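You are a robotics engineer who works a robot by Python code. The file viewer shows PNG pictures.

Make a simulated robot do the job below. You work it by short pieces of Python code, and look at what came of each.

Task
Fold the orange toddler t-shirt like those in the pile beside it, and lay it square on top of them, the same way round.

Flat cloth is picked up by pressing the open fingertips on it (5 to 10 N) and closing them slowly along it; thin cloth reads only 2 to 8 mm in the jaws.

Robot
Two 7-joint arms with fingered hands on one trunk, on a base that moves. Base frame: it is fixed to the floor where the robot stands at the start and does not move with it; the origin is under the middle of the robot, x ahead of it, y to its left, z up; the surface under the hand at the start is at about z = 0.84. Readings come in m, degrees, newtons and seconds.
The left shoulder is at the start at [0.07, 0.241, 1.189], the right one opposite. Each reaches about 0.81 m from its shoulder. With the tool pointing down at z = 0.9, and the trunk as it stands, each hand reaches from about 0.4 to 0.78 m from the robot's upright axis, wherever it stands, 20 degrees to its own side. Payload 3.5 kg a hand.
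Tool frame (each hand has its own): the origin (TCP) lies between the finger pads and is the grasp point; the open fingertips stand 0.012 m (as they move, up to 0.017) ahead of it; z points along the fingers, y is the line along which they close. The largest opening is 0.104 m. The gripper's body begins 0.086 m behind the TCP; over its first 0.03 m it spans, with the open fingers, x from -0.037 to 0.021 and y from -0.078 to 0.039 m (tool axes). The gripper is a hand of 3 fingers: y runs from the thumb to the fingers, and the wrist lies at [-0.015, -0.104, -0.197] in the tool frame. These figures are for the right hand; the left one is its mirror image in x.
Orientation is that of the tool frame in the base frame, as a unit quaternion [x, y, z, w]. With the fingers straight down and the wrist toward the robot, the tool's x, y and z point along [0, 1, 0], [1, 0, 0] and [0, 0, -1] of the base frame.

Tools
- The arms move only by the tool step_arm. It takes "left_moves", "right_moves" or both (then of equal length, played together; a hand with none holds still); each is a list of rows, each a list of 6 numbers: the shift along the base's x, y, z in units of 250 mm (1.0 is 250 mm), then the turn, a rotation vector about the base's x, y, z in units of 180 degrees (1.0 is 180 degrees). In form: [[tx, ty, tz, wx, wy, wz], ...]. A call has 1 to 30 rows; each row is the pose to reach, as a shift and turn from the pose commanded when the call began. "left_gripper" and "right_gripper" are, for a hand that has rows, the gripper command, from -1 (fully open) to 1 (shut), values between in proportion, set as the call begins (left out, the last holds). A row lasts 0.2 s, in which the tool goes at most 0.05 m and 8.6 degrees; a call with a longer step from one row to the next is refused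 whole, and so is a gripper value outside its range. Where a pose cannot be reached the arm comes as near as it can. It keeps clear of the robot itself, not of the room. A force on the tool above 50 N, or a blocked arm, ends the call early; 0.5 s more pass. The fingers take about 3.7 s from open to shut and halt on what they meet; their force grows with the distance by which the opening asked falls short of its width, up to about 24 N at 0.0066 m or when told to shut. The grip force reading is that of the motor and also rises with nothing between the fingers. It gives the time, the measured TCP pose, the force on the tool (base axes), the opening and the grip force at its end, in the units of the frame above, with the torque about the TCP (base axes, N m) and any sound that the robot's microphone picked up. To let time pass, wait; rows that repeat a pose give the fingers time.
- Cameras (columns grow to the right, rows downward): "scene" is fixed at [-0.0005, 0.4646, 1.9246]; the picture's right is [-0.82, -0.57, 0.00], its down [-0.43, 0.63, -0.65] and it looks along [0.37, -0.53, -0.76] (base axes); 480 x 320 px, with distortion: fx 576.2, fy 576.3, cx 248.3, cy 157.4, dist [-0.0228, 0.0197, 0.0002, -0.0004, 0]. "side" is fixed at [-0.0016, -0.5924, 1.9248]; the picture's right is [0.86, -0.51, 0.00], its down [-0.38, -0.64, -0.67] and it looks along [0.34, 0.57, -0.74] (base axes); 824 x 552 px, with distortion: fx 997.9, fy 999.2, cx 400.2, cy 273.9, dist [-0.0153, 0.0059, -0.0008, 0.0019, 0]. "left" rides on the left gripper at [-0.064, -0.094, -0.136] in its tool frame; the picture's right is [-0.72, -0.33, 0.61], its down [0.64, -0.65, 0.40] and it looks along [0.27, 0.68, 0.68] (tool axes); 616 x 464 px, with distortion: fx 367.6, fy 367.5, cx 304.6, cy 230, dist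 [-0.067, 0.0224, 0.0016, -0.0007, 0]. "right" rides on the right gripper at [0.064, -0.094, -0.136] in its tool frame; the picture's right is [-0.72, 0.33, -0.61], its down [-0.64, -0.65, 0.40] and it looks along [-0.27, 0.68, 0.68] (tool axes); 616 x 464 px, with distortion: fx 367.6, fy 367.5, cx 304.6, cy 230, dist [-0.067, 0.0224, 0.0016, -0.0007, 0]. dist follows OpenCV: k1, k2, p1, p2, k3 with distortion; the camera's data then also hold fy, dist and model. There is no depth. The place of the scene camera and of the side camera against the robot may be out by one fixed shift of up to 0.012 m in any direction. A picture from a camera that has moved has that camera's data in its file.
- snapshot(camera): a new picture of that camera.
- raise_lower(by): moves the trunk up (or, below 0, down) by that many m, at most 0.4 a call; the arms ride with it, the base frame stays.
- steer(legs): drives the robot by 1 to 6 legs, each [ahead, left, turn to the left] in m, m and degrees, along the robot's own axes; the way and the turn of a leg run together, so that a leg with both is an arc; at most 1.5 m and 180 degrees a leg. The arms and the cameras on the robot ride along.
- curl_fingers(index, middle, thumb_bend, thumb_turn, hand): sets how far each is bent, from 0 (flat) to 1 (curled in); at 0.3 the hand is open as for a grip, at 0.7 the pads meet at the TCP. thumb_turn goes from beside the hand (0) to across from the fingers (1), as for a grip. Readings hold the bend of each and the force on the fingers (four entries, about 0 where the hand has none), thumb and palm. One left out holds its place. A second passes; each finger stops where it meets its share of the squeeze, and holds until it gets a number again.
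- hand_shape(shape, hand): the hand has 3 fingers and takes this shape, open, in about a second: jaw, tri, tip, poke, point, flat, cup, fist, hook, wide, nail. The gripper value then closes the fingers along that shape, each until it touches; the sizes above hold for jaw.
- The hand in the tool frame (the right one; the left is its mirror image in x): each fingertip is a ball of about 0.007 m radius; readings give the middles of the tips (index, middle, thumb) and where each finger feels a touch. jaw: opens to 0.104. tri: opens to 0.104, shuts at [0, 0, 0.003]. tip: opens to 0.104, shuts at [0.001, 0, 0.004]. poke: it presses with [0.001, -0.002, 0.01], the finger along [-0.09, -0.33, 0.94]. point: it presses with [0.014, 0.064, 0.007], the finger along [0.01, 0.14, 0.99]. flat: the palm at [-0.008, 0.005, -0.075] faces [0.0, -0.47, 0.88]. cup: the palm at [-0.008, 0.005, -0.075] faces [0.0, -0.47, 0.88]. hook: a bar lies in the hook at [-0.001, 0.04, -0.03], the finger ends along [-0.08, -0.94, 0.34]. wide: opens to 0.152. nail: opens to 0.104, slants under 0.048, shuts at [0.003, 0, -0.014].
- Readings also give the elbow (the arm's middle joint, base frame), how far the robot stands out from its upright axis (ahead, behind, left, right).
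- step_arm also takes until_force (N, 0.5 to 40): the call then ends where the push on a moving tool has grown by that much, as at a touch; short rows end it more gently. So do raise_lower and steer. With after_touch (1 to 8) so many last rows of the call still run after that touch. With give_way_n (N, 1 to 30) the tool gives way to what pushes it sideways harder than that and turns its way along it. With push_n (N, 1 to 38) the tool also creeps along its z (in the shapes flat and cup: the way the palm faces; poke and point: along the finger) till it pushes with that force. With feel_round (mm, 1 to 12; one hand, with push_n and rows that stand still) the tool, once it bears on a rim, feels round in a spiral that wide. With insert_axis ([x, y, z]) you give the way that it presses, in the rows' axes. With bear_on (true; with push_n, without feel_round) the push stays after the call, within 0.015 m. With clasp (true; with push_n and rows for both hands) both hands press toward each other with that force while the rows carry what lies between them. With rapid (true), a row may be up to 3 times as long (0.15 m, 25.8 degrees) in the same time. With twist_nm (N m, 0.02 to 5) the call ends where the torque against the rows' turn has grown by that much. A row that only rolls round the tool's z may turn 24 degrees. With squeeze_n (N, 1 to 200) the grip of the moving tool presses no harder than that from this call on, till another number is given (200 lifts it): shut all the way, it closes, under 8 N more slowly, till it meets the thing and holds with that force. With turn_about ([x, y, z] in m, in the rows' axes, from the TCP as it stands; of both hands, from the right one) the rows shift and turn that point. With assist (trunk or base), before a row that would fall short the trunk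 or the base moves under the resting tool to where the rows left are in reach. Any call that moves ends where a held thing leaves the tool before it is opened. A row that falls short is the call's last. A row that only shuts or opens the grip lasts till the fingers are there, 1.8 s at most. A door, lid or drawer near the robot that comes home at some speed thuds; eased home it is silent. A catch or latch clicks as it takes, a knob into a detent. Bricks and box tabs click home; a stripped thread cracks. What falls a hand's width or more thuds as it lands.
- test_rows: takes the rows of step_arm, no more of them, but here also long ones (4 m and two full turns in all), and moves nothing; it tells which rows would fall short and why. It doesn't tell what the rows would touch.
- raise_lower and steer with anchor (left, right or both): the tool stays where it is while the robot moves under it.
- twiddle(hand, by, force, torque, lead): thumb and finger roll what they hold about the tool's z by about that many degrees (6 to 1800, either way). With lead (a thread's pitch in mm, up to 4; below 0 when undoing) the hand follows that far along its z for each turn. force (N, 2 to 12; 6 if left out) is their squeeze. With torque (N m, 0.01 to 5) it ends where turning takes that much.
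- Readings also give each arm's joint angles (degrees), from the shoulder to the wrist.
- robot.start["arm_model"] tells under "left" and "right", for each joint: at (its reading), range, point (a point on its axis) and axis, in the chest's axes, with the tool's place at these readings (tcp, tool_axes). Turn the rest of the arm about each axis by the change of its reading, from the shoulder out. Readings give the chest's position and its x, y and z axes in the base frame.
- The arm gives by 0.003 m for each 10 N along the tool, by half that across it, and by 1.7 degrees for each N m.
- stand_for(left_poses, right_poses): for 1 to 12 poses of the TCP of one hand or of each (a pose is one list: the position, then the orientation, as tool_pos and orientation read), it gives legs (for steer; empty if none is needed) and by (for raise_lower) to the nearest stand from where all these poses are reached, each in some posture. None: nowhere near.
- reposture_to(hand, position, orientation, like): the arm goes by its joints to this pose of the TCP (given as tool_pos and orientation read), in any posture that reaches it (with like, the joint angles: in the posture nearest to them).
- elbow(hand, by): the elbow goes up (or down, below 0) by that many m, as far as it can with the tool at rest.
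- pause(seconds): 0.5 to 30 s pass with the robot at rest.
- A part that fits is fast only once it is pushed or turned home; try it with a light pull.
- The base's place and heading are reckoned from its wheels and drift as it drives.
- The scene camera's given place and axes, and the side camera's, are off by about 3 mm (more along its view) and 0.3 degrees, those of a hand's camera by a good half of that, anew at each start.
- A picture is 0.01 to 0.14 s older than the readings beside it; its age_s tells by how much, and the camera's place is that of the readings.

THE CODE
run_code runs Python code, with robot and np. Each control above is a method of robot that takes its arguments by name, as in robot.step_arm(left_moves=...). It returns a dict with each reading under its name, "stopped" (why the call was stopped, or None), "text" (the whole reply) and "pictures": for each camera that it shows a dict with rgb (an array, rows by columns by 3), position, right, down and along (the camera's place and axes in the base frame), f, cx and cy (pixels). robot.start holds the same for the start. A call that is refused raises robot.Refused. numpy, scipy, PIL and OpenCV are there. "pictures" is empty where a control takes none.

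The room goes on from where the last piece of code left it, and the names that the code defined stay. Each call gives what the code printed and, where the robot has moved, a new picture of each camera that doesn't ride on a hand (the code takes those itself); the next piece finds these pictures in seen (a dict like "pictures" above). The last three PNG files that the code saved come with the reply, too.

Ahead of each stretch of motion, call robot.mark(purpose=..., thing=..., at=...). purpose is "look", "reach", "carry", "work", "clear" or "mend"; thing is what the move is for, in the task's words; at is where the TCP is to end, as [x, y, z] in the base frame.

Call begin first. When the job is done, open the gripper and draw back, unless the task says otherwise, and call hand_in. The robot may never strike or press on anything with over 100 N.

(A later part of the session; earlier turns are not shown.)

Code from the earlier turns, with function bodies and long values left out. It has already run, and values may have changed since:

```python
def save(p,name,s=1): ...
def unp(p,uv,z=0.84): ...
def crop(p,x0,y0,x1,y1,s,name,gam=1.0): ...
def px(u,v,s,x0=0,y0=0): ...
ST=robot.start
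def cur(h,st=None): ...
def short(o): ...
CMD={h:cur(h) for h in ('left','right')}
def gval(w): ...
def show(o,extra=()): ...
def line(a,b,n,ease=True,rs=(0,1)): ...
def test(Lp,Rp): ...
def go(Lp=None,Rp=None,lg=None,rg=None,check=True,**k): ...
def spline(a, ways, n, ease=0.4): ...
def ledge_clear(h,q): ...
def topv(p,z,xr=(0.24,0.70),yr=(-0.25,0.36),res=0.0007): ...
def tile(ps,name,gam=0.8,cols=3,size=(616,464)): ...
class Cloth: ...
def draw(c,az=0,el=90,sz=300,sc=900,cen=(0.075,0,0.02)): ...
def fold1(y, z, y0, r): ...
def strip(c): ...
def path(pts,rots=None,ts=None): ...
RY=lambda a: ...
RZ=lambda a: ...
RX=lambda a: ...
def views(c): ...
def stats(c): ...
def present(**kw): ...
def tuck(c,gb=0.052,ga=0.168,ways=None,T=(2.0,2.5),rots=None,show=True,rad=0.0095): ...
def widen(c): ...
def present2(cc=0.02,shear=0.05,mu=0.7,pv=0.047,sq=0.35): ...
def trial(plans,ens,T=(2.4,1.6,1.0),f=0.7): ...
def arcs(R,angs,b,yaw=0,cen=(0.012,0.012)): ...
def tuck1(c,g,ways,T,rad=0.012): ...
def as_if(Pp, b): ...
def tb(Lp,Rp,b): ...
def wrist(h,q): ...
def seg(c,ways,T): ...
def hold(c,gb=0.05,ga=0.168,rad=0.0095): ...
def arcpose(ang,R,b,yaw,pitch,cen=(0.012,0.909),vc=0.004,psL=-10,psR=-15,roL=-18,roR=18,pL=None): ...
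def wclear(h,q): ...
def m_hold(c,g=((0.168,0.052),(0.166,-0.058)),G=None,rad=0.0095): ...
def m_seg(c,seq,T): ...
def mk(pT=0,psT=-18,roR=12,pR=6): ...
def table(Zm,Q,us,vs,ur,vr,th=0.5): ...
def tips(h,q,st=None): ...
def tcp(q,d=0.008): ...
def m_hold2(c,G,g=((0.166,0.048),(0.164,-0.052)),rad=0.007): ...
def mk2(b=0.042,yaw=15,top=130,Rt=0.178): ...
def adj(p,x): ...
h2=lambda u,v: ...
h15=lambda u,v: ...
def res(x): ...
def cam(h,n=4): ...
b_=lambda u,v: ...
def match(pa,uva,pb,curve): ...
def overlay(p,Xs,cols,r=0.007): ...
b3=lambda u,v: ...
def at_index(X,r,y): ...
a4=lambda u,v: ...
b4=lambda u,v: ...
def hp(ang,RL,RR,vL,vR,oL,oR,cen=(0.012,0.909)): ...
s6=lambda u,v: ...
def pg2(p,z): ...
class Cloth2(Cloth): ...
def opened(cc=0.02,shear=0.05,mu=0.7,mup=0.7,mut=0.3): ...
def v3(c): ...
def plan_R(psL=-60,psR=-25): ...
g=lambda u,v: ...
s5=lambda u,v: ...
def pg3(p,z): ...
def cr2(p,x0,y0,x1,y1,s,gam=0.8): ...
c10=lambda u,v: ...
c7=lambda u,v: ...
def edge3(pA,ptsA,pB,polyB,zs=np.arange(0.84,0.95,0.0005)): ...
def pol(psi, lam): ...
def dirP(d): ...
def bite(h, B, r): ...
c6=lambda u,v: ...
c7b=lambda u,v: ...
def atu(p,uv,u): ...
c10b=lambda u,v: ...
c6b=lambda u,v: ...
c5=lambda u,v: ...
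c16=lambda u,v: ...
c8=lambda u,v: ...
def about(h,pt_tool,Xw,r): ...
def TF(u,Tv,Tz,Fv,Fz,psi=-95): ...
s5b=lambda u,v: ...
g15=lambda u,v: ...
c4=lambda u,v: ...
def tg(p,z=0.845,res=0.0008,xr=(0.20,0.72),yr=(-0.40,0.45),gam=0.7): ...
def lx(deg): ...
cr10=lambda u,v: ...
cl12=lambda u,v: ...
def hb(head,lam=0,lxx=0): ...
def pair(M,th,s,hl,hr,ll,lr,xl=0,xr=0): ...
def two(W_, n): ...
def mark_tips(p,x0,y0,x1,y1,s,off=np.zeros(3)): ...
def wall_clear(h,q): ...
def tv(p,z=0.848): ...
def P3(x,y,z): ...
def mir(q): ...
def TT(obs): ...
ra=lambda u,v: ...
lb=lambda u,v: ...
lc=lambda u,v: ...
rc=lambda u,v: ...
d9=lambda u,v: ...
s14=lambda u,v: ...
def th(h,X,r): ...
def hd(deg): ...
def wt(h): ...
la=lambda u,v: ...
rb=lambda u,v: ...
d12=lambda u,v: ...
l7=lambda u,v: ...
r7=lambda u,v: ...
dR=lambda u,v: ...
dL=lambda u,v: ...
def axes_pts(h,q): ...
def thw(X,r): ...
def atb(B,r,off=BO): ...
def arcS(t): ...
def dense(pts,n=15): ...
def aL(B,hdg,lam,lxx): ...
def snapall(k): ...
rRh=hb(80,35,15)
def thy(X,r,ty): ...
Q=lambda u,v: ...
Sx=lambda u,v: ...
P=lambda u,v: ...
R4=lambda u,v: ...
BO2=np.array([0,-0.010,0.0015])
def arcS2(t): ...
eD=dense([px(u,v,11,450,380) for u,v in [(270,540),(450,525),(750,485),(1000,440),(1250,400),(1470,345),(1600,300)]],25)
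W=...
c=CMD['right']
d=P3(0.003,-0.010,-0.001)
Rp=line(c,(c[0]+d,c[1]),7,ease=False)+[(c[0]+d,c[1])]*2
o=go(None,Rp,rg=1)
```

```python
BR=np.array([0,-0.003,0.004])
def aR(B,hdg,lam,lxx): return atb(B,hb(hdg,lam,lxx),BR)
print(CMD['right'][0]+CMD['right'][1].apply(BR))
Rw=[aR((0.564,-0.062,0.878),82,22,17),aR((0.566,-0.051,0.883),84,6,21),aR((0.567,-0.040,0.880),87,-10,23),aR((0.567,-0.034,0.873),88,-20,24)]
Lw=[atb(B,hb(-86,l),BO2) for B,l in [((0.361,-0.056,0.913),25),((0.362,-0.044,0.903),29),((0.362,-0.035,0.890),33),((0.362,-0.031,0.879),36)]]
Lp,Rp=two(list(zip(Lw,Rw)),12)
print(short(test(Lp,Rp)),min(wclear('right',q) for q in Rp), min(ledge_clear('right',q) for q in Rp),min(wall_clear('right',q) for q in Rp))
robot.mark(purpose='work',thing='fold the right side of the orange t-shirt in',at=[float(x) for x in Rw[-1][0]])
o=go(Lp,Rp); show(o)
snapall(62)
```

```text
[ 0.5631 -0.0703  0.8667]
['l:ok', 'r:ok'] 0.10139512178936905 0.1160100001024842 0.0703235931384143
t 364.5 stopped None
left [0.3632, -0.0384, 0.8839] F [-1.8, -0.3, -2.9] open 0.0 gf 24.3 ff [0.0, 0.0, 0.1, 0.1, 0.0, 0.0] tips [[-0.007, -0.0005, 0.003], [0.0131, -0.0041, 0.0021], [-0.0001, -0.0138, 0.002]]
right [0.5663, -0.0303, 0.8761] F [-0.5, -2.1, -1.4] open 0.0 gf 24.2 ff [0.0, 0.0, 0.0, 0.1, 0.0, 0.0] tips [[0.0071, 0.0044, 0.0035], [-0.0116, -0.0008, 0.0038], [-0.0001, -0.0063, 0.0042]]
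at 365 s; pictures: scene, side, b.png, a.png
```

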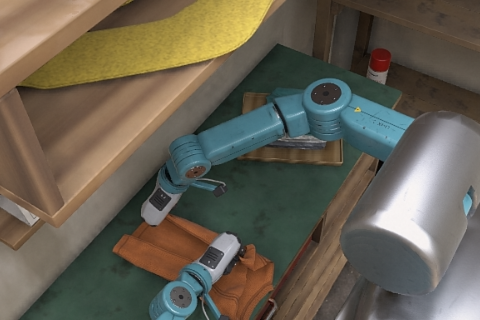

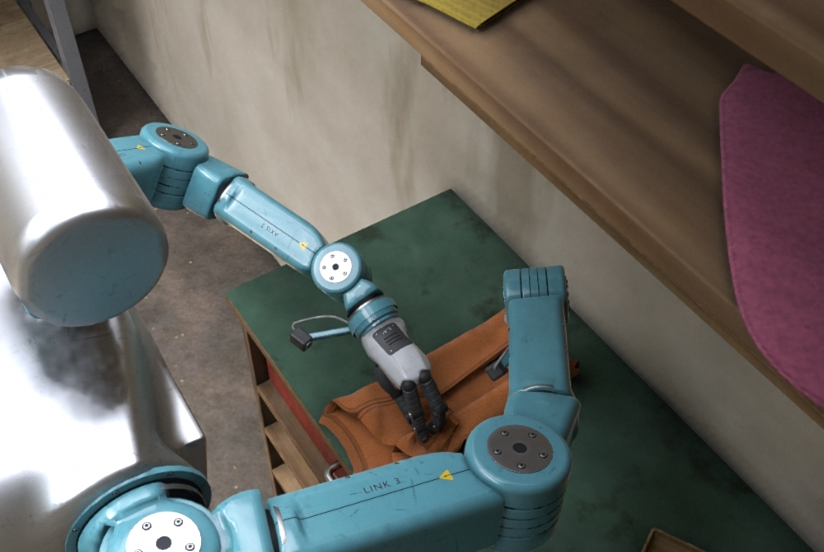

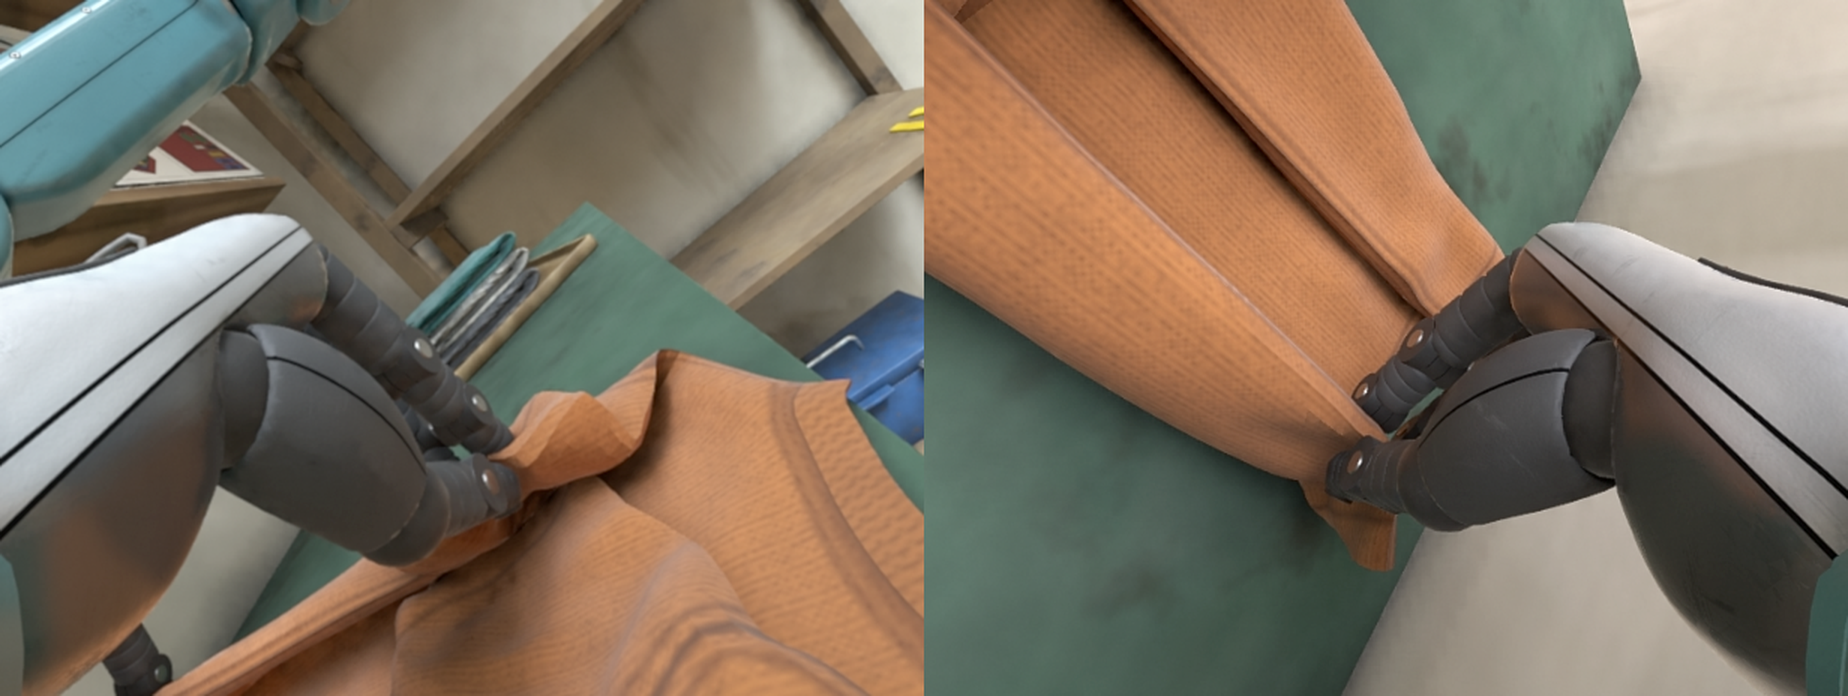

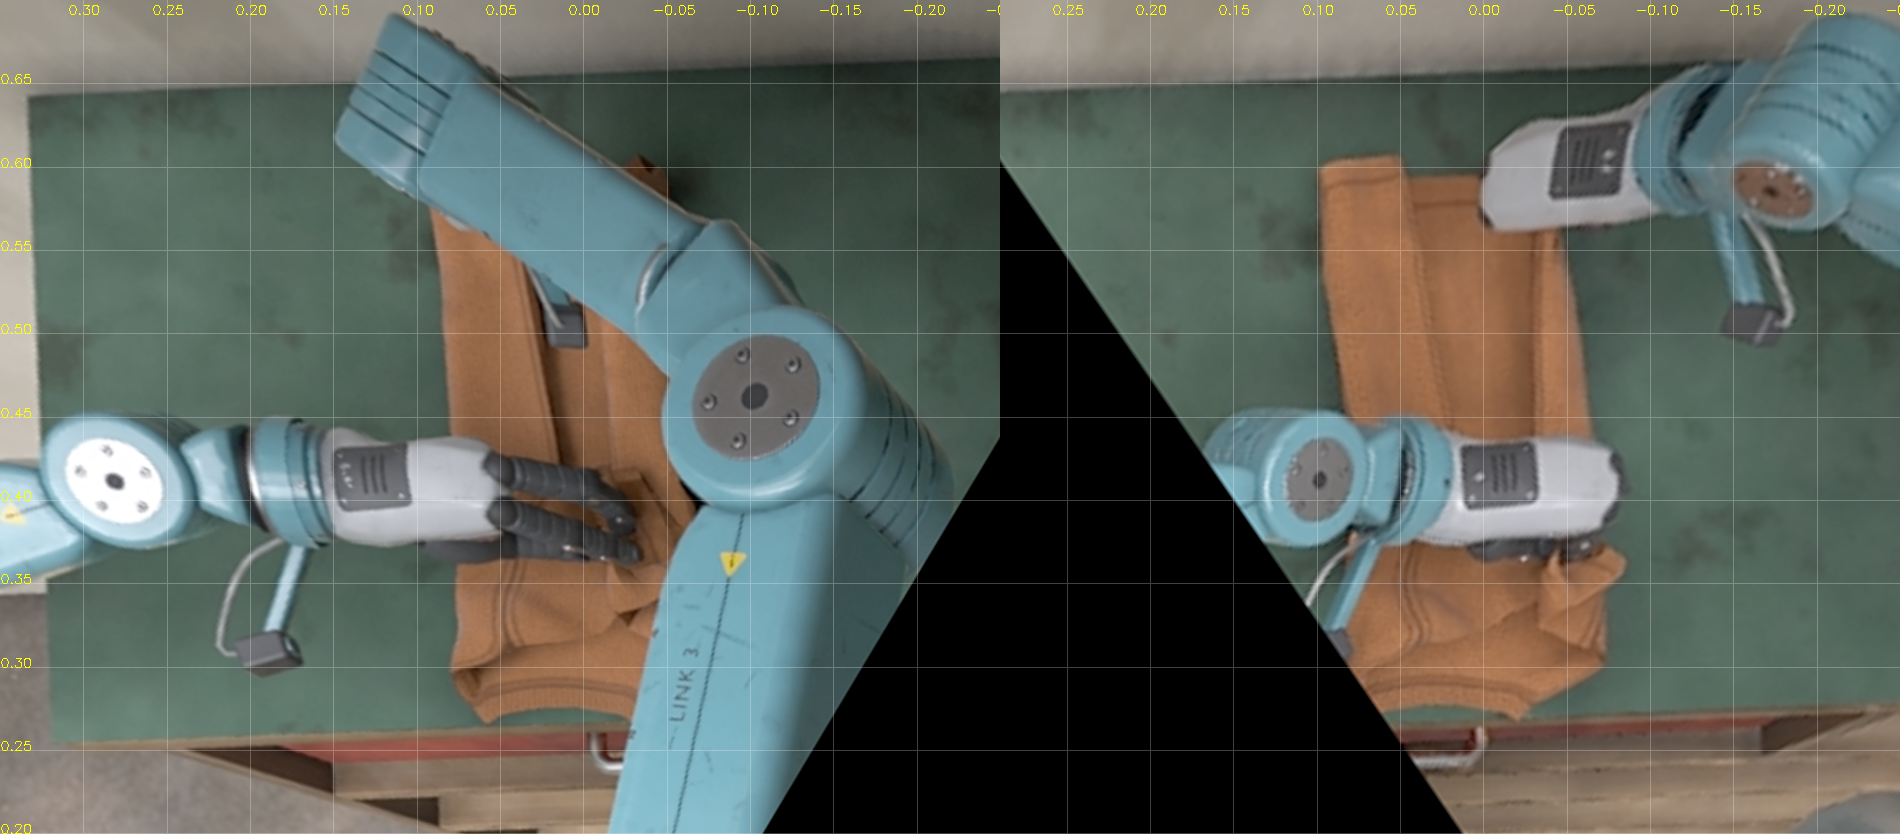

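```python
Rd=aR((0.567,-0.030,0.866),88,-20,24)
o=go(None,line(CMD['right'],Rd,2))
robot.mark(purpose='clear',thing='right flap of the orange t-shirt',at=[0.56,0.03,0.895])
o=go(None,[Rd]*3,rg=gval(0.022)); print(wt('right'))
Rw=[th('right',(0.567,-0.030,0.871),hb(88,-10,24)),th('right',(0.567,-0.012,0.867),hb(88,2,22)),th('right',(0.566,0.008,0.868),hb(88,14,20)),th('right',(0.555,0.012,0.895),hb(88,20,18))]
Rp=spline(CMD['right'],Rw,9)
print(short(test(None,Rp)),min(wclear('right',q) for q in Rp),[np.round(p+r.apply(ST['right_fingertips'][0]),3) for p,r in Rp])
o=go(None,Rp)
snapall(63)
```

```text
[array([ 0.5653, -0.0113,  0.8573]), array([ 0.5807, -0.0119,  0.8643]), array([ 0.5642, -0.0451,  0.8719])]
['l:ok', 'r:ok'] 0.10829496971129894 [array([ 0.565, -0.005,  0.859]), array([0.566, 0.003, 0.861]), array([0.565, 0.01 , 0.863]), array([0.563, 0.019, 0.865]), array([0.562, 0.029, 0.865]), array([0.561, 0.039, 0.867]), array([0.558, 0.045, 0.876]), array([0.552, 0.047, 0.89 ]), array([0.547, 0.047, 0.904])]
at 370 s; pictures: scene, side, b.png, a.png
```

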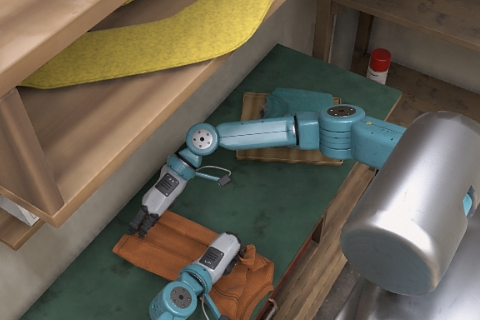

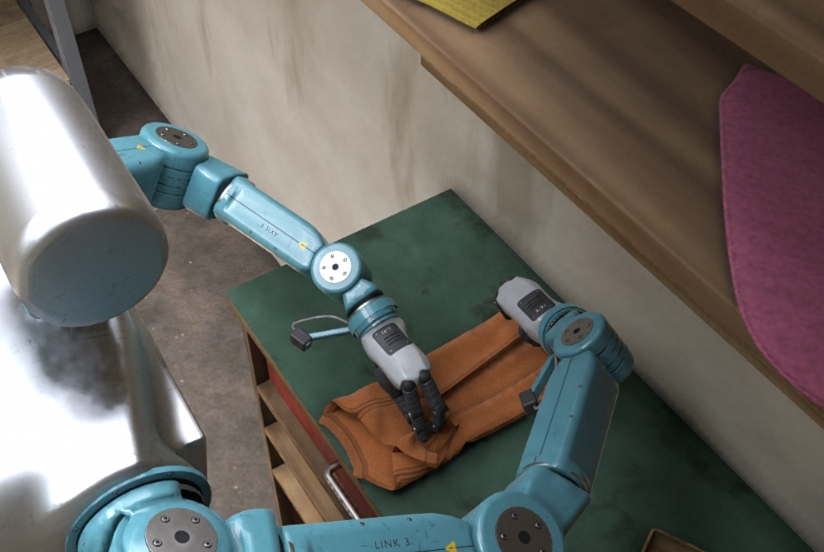

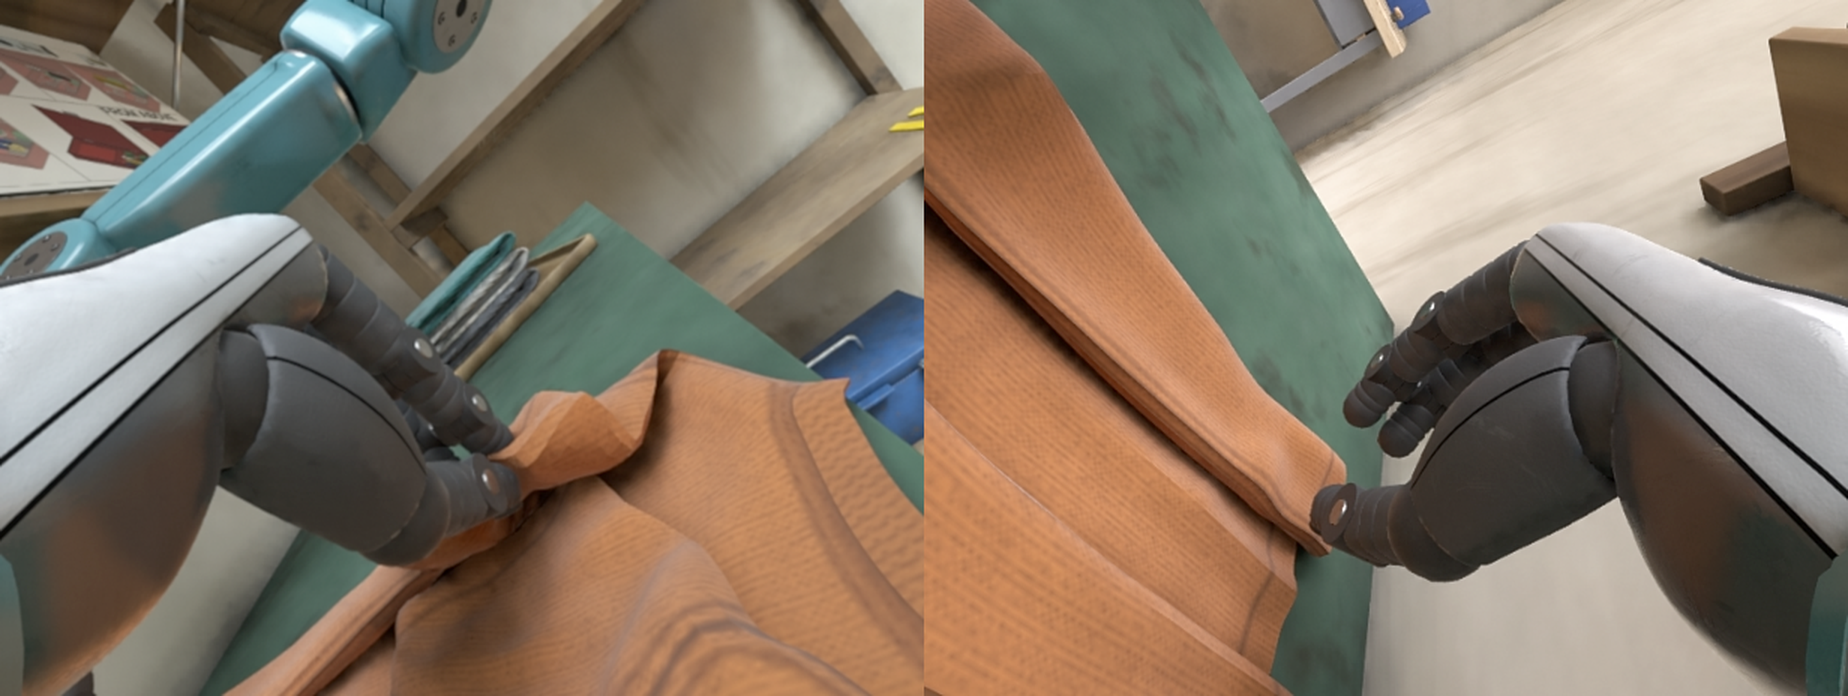

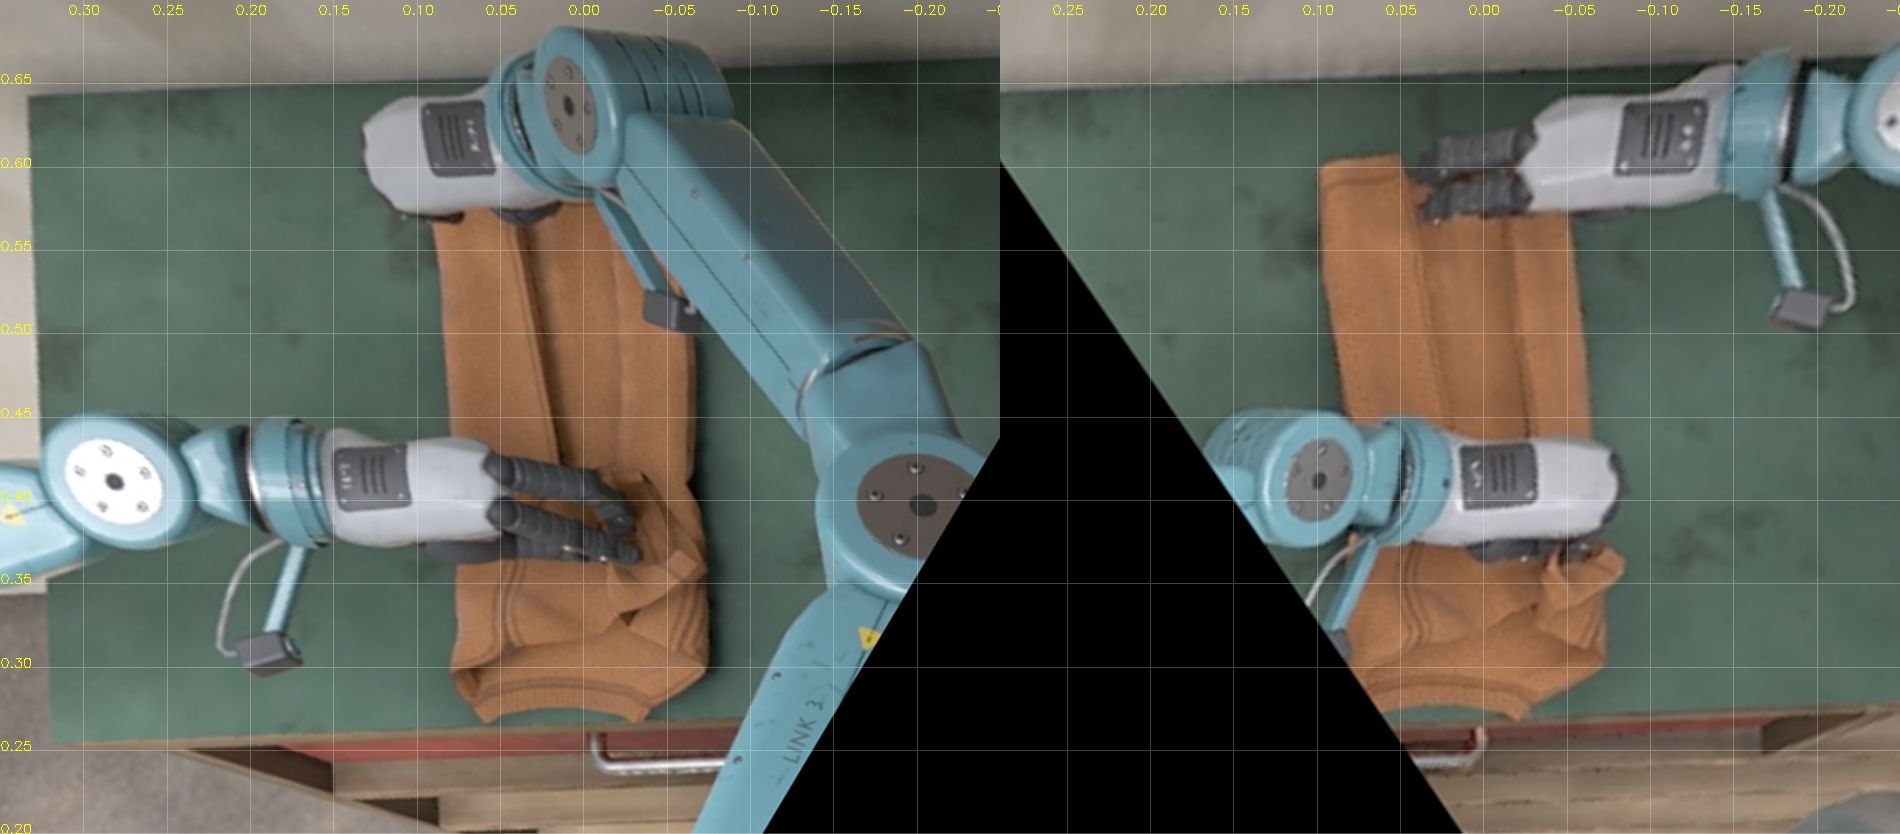

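```python
CMD['right']=cur('right')
rRs=hb(88,40,0)
Rw=[(P3(0.53,-0.02,0.915),hb(88,25,15)),(P3(0.47,-0.10,0.915),hb(88,32,9)),(P3(0.40,-0.135,0.905),hb(88,38,3)),(P3(0.362,-0.125,0.895),rRs)]
Rp=spline(CMD['right'],Rw,12)
print(short(test(None,Rp)))
robot.mark(purpose='reach',thing='right cuff of the orange t-shirt',at=[0.36,-0.06,0.88])
o=go(None,Rp,rg=gval(0.026)); print(wt('right'))
snapall(64)
```

```text
['l:ok', 'r:ok']
[array([ 0.3563, -0.1069,  0.9045]), array([ 0.3735, -0.1075,  0.9047]), array([ 0.3613, -0.1392,  0.879 ])]
at 376 s; pictures: scene, side, b.png, a.png
```

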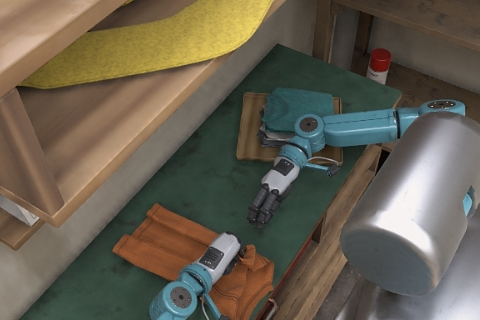

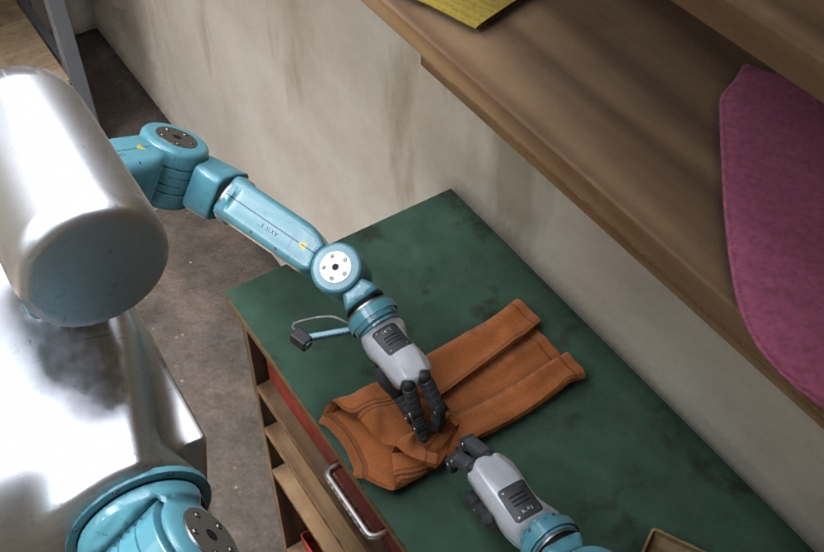

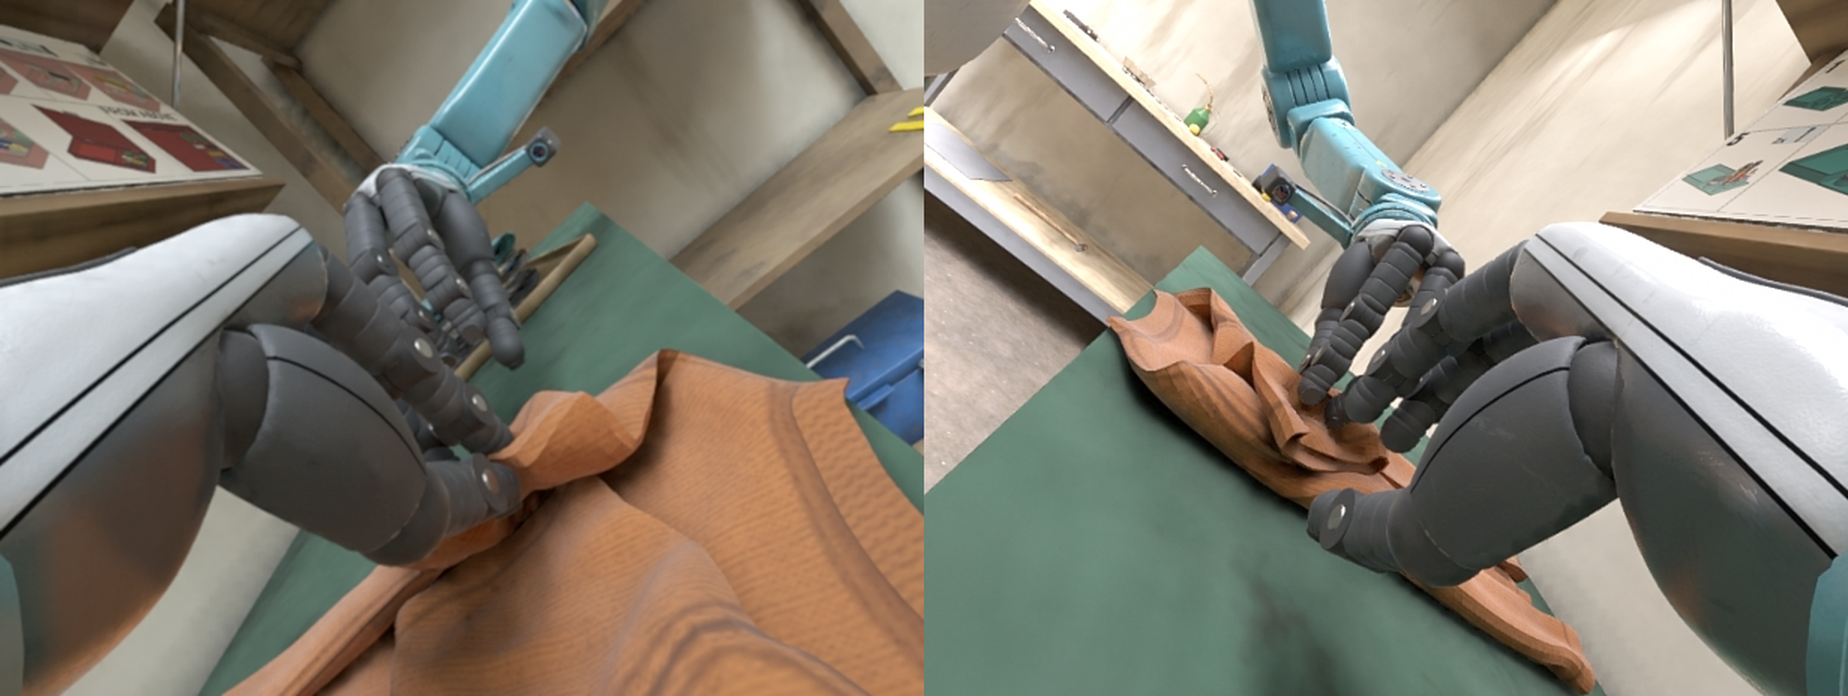

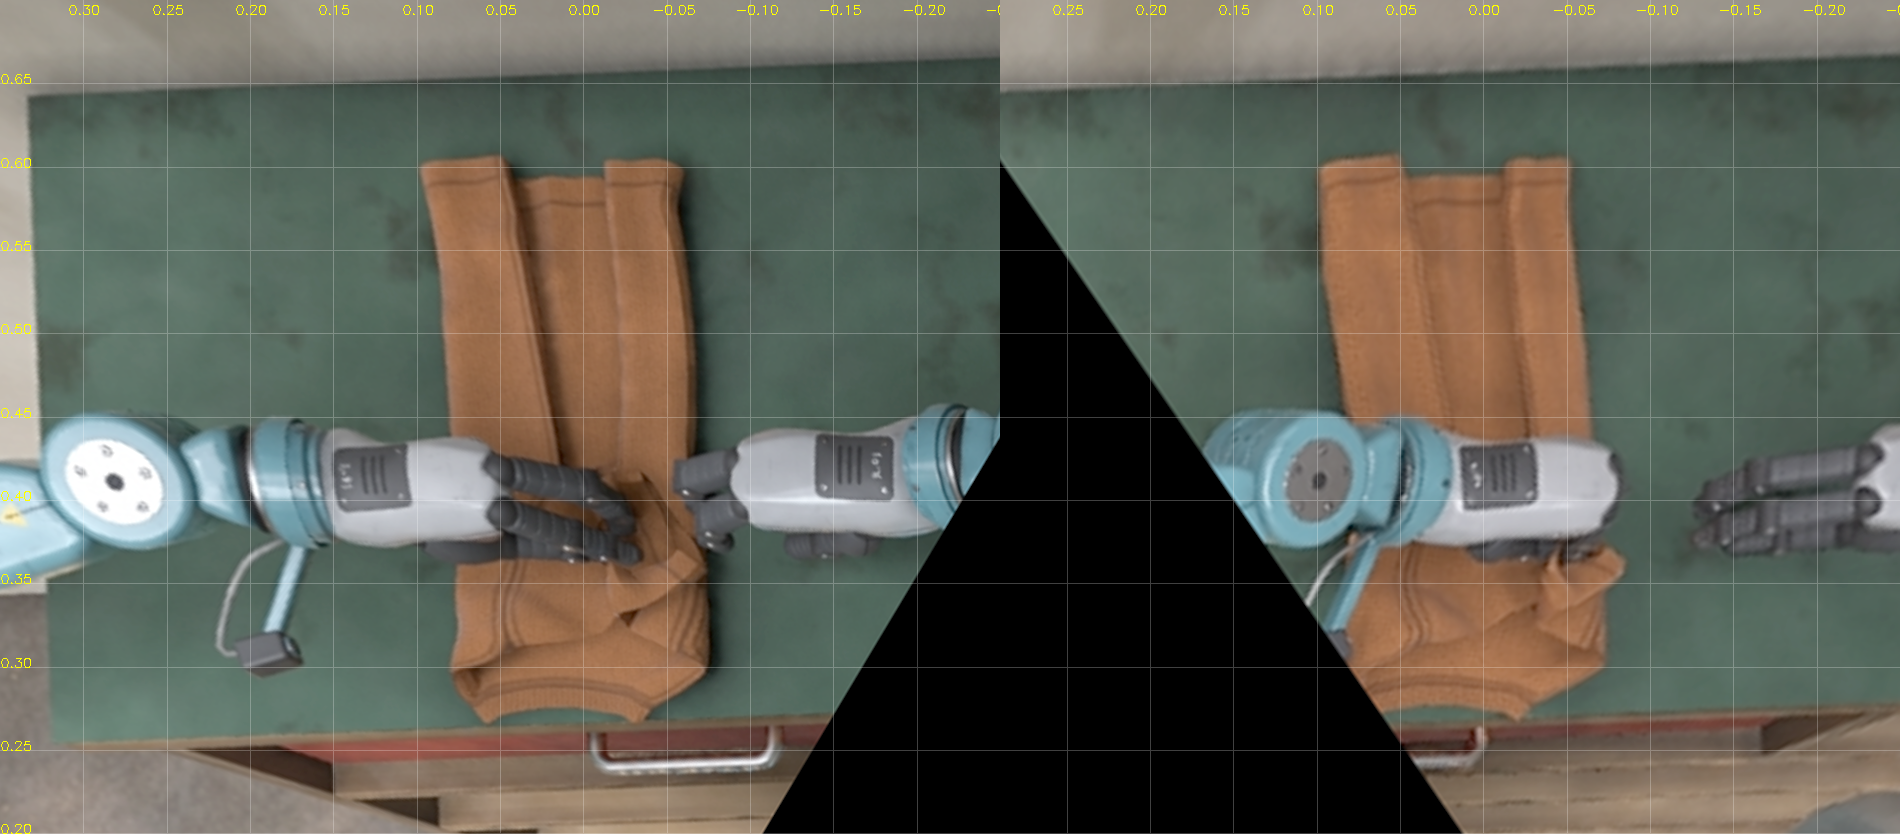

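```python
crop(pr64,150,210,350,360,8,'a.png',0.7)
save(np.hstack([cr2(D64,385,410,475,490,10),cr2(S64,215,225,295,305,10)]),'c.png')
```

```text
at 376 s; pictures: a.png, c.png
```

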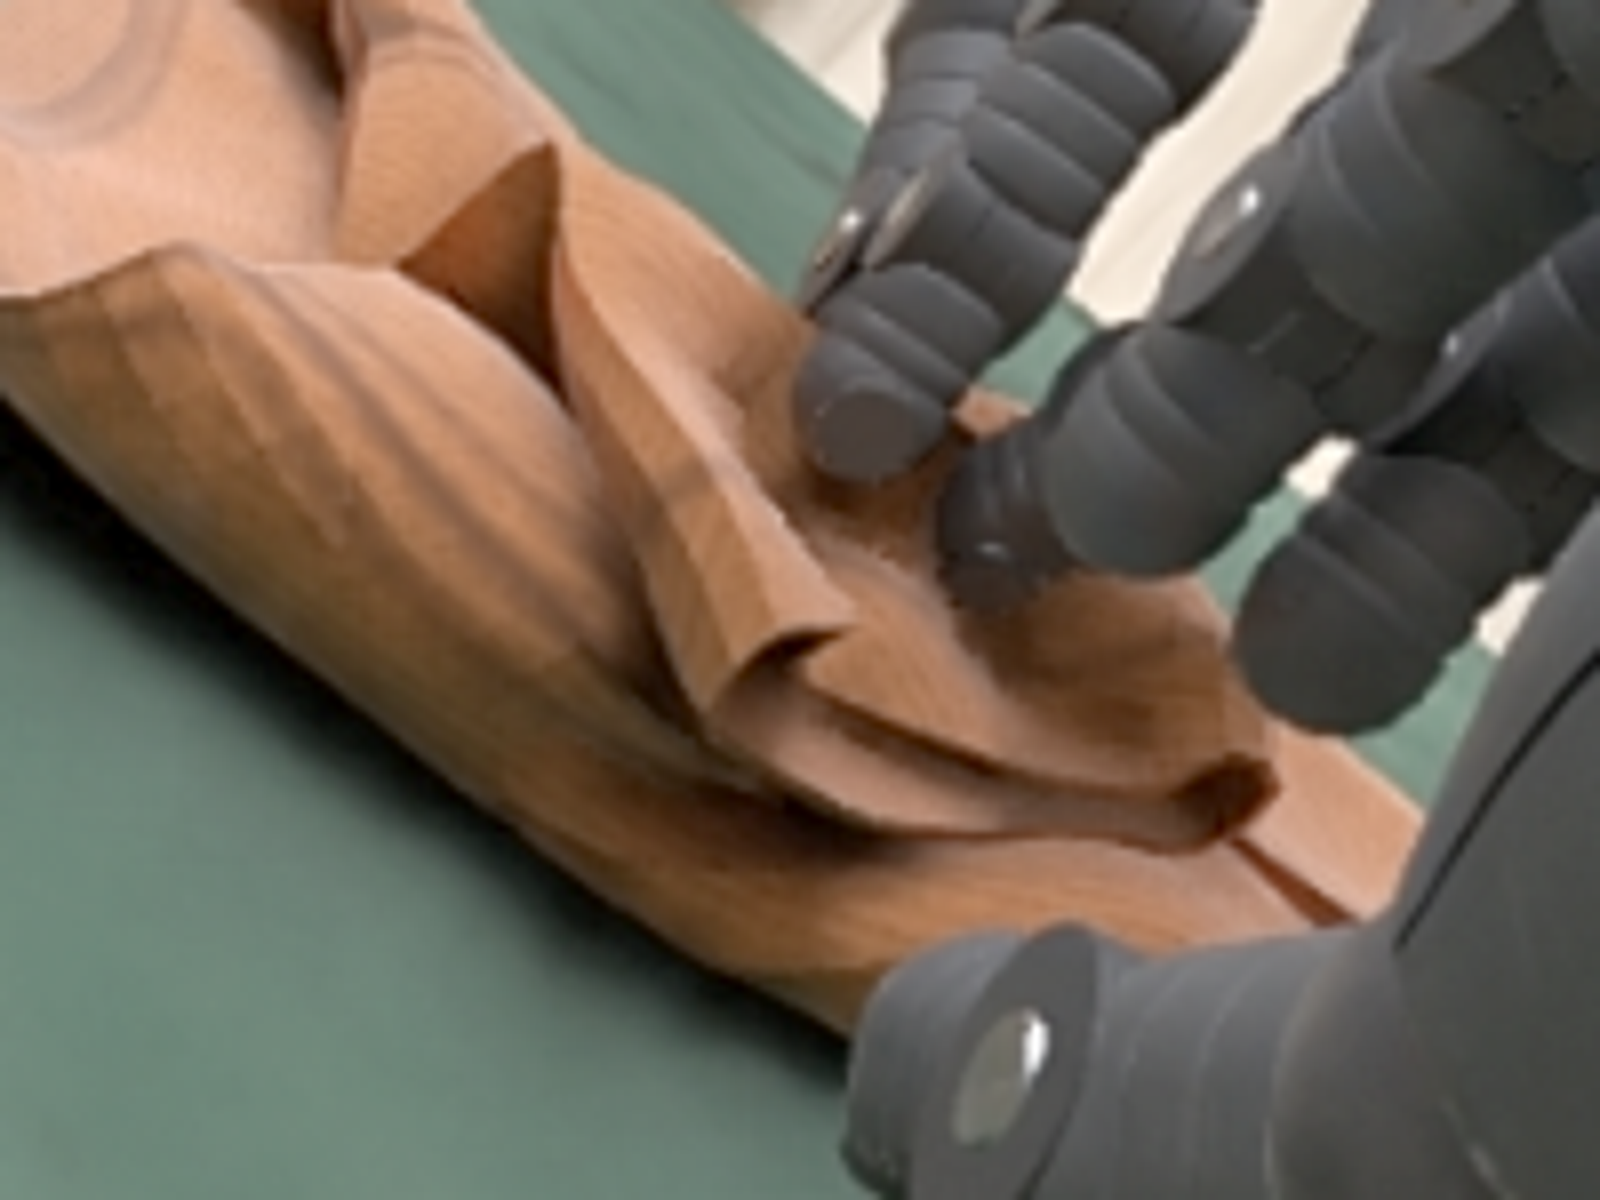

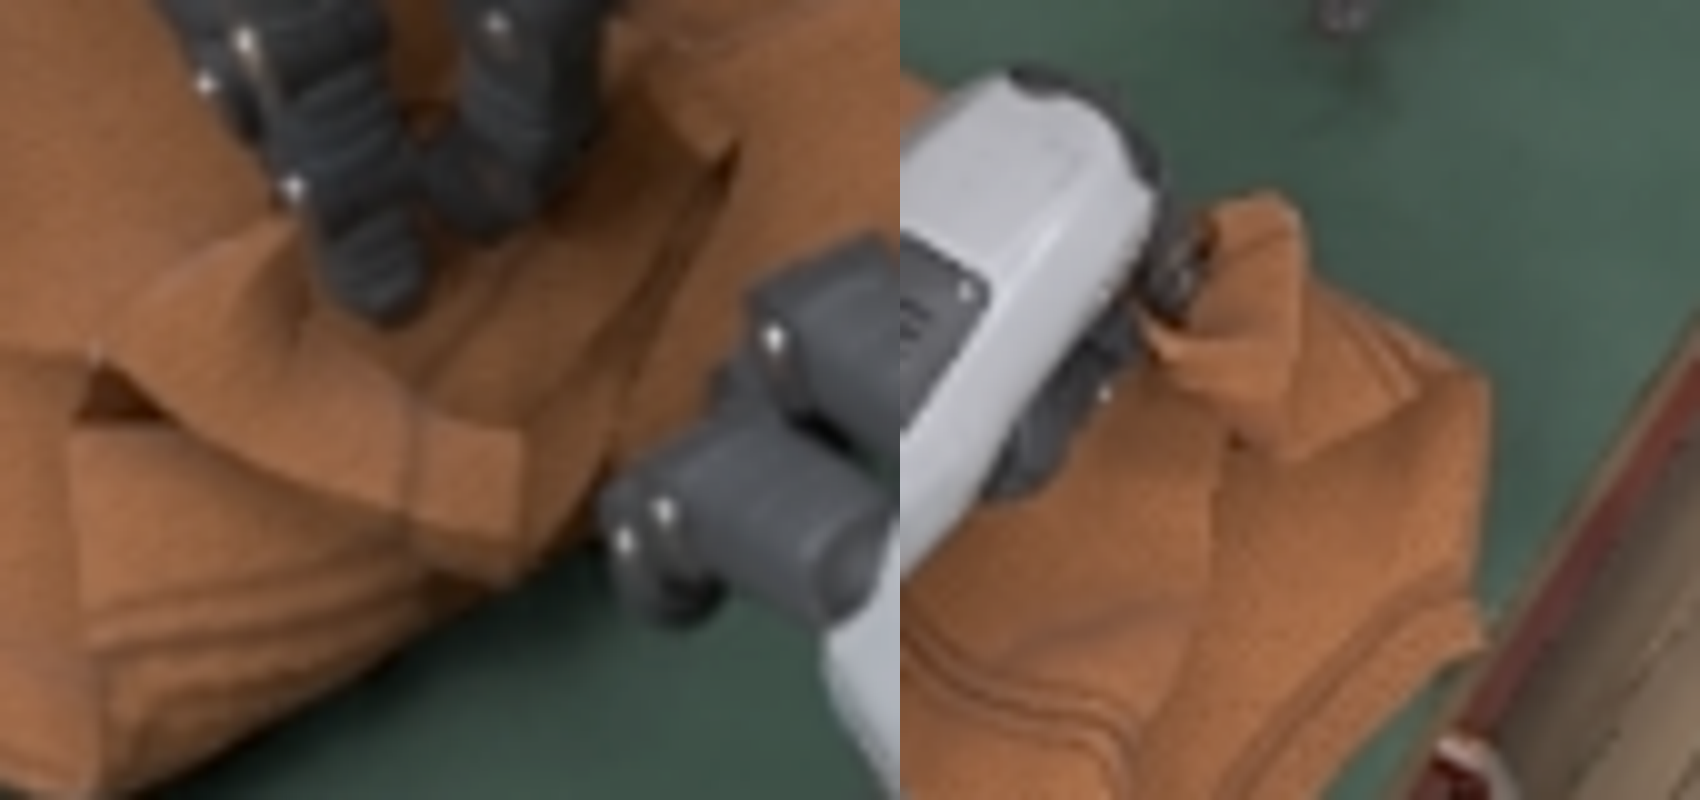

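```python
Ld=atb((0.362,-0.037,0.874),hb(-86,34),BO2)
robot.mark(purpose='clear',thing='right sleeve of the orange t-shirt',at=[0.55,0.08,0.905])
o=go(line(CMD['left'],Ld,2),None)
o=go([Ld]*3,None,lg=gval(0.022)); print(wt('left'))
Lw=[(Ld[0]+P3(0,0.012,0.022),hb(-86,32)),(P3(0.39,0.03,0.925),hb(-82,28)),(P3(0.47,0.085,0.925),hb(-62,18,4)),(P3(0.545,0.088,0.905),hb(-40,10,0))]
Lp=spline(CMD['left'],Lw,13)
print(short(test(Lp,None)),min(wclear('left',q) for q in Lp))
o=go(Lp,None,lg=gval(0.034)); print(wt('left'))
snapall(65)
crop(pr65,150,210,350,360,8,'c.png',0.7)
```

```text
[array([ 0.3578, -0.0619,  0.8853]), array([ 0.3753, -0.0594,  0.8867]), array([ 0.3616, -0.0298,  0.8659])]
['l:ok', 'r:ok'] 0.12618629894101313
[array([0.5596, 0.0678, 0.9033]), array([0.5704, 0.0812, 0.9037]), array([0.5261, 0.1033, 0.8959])]
at 381 s; pictures: scene, side, b.png, a.png, c.png
```

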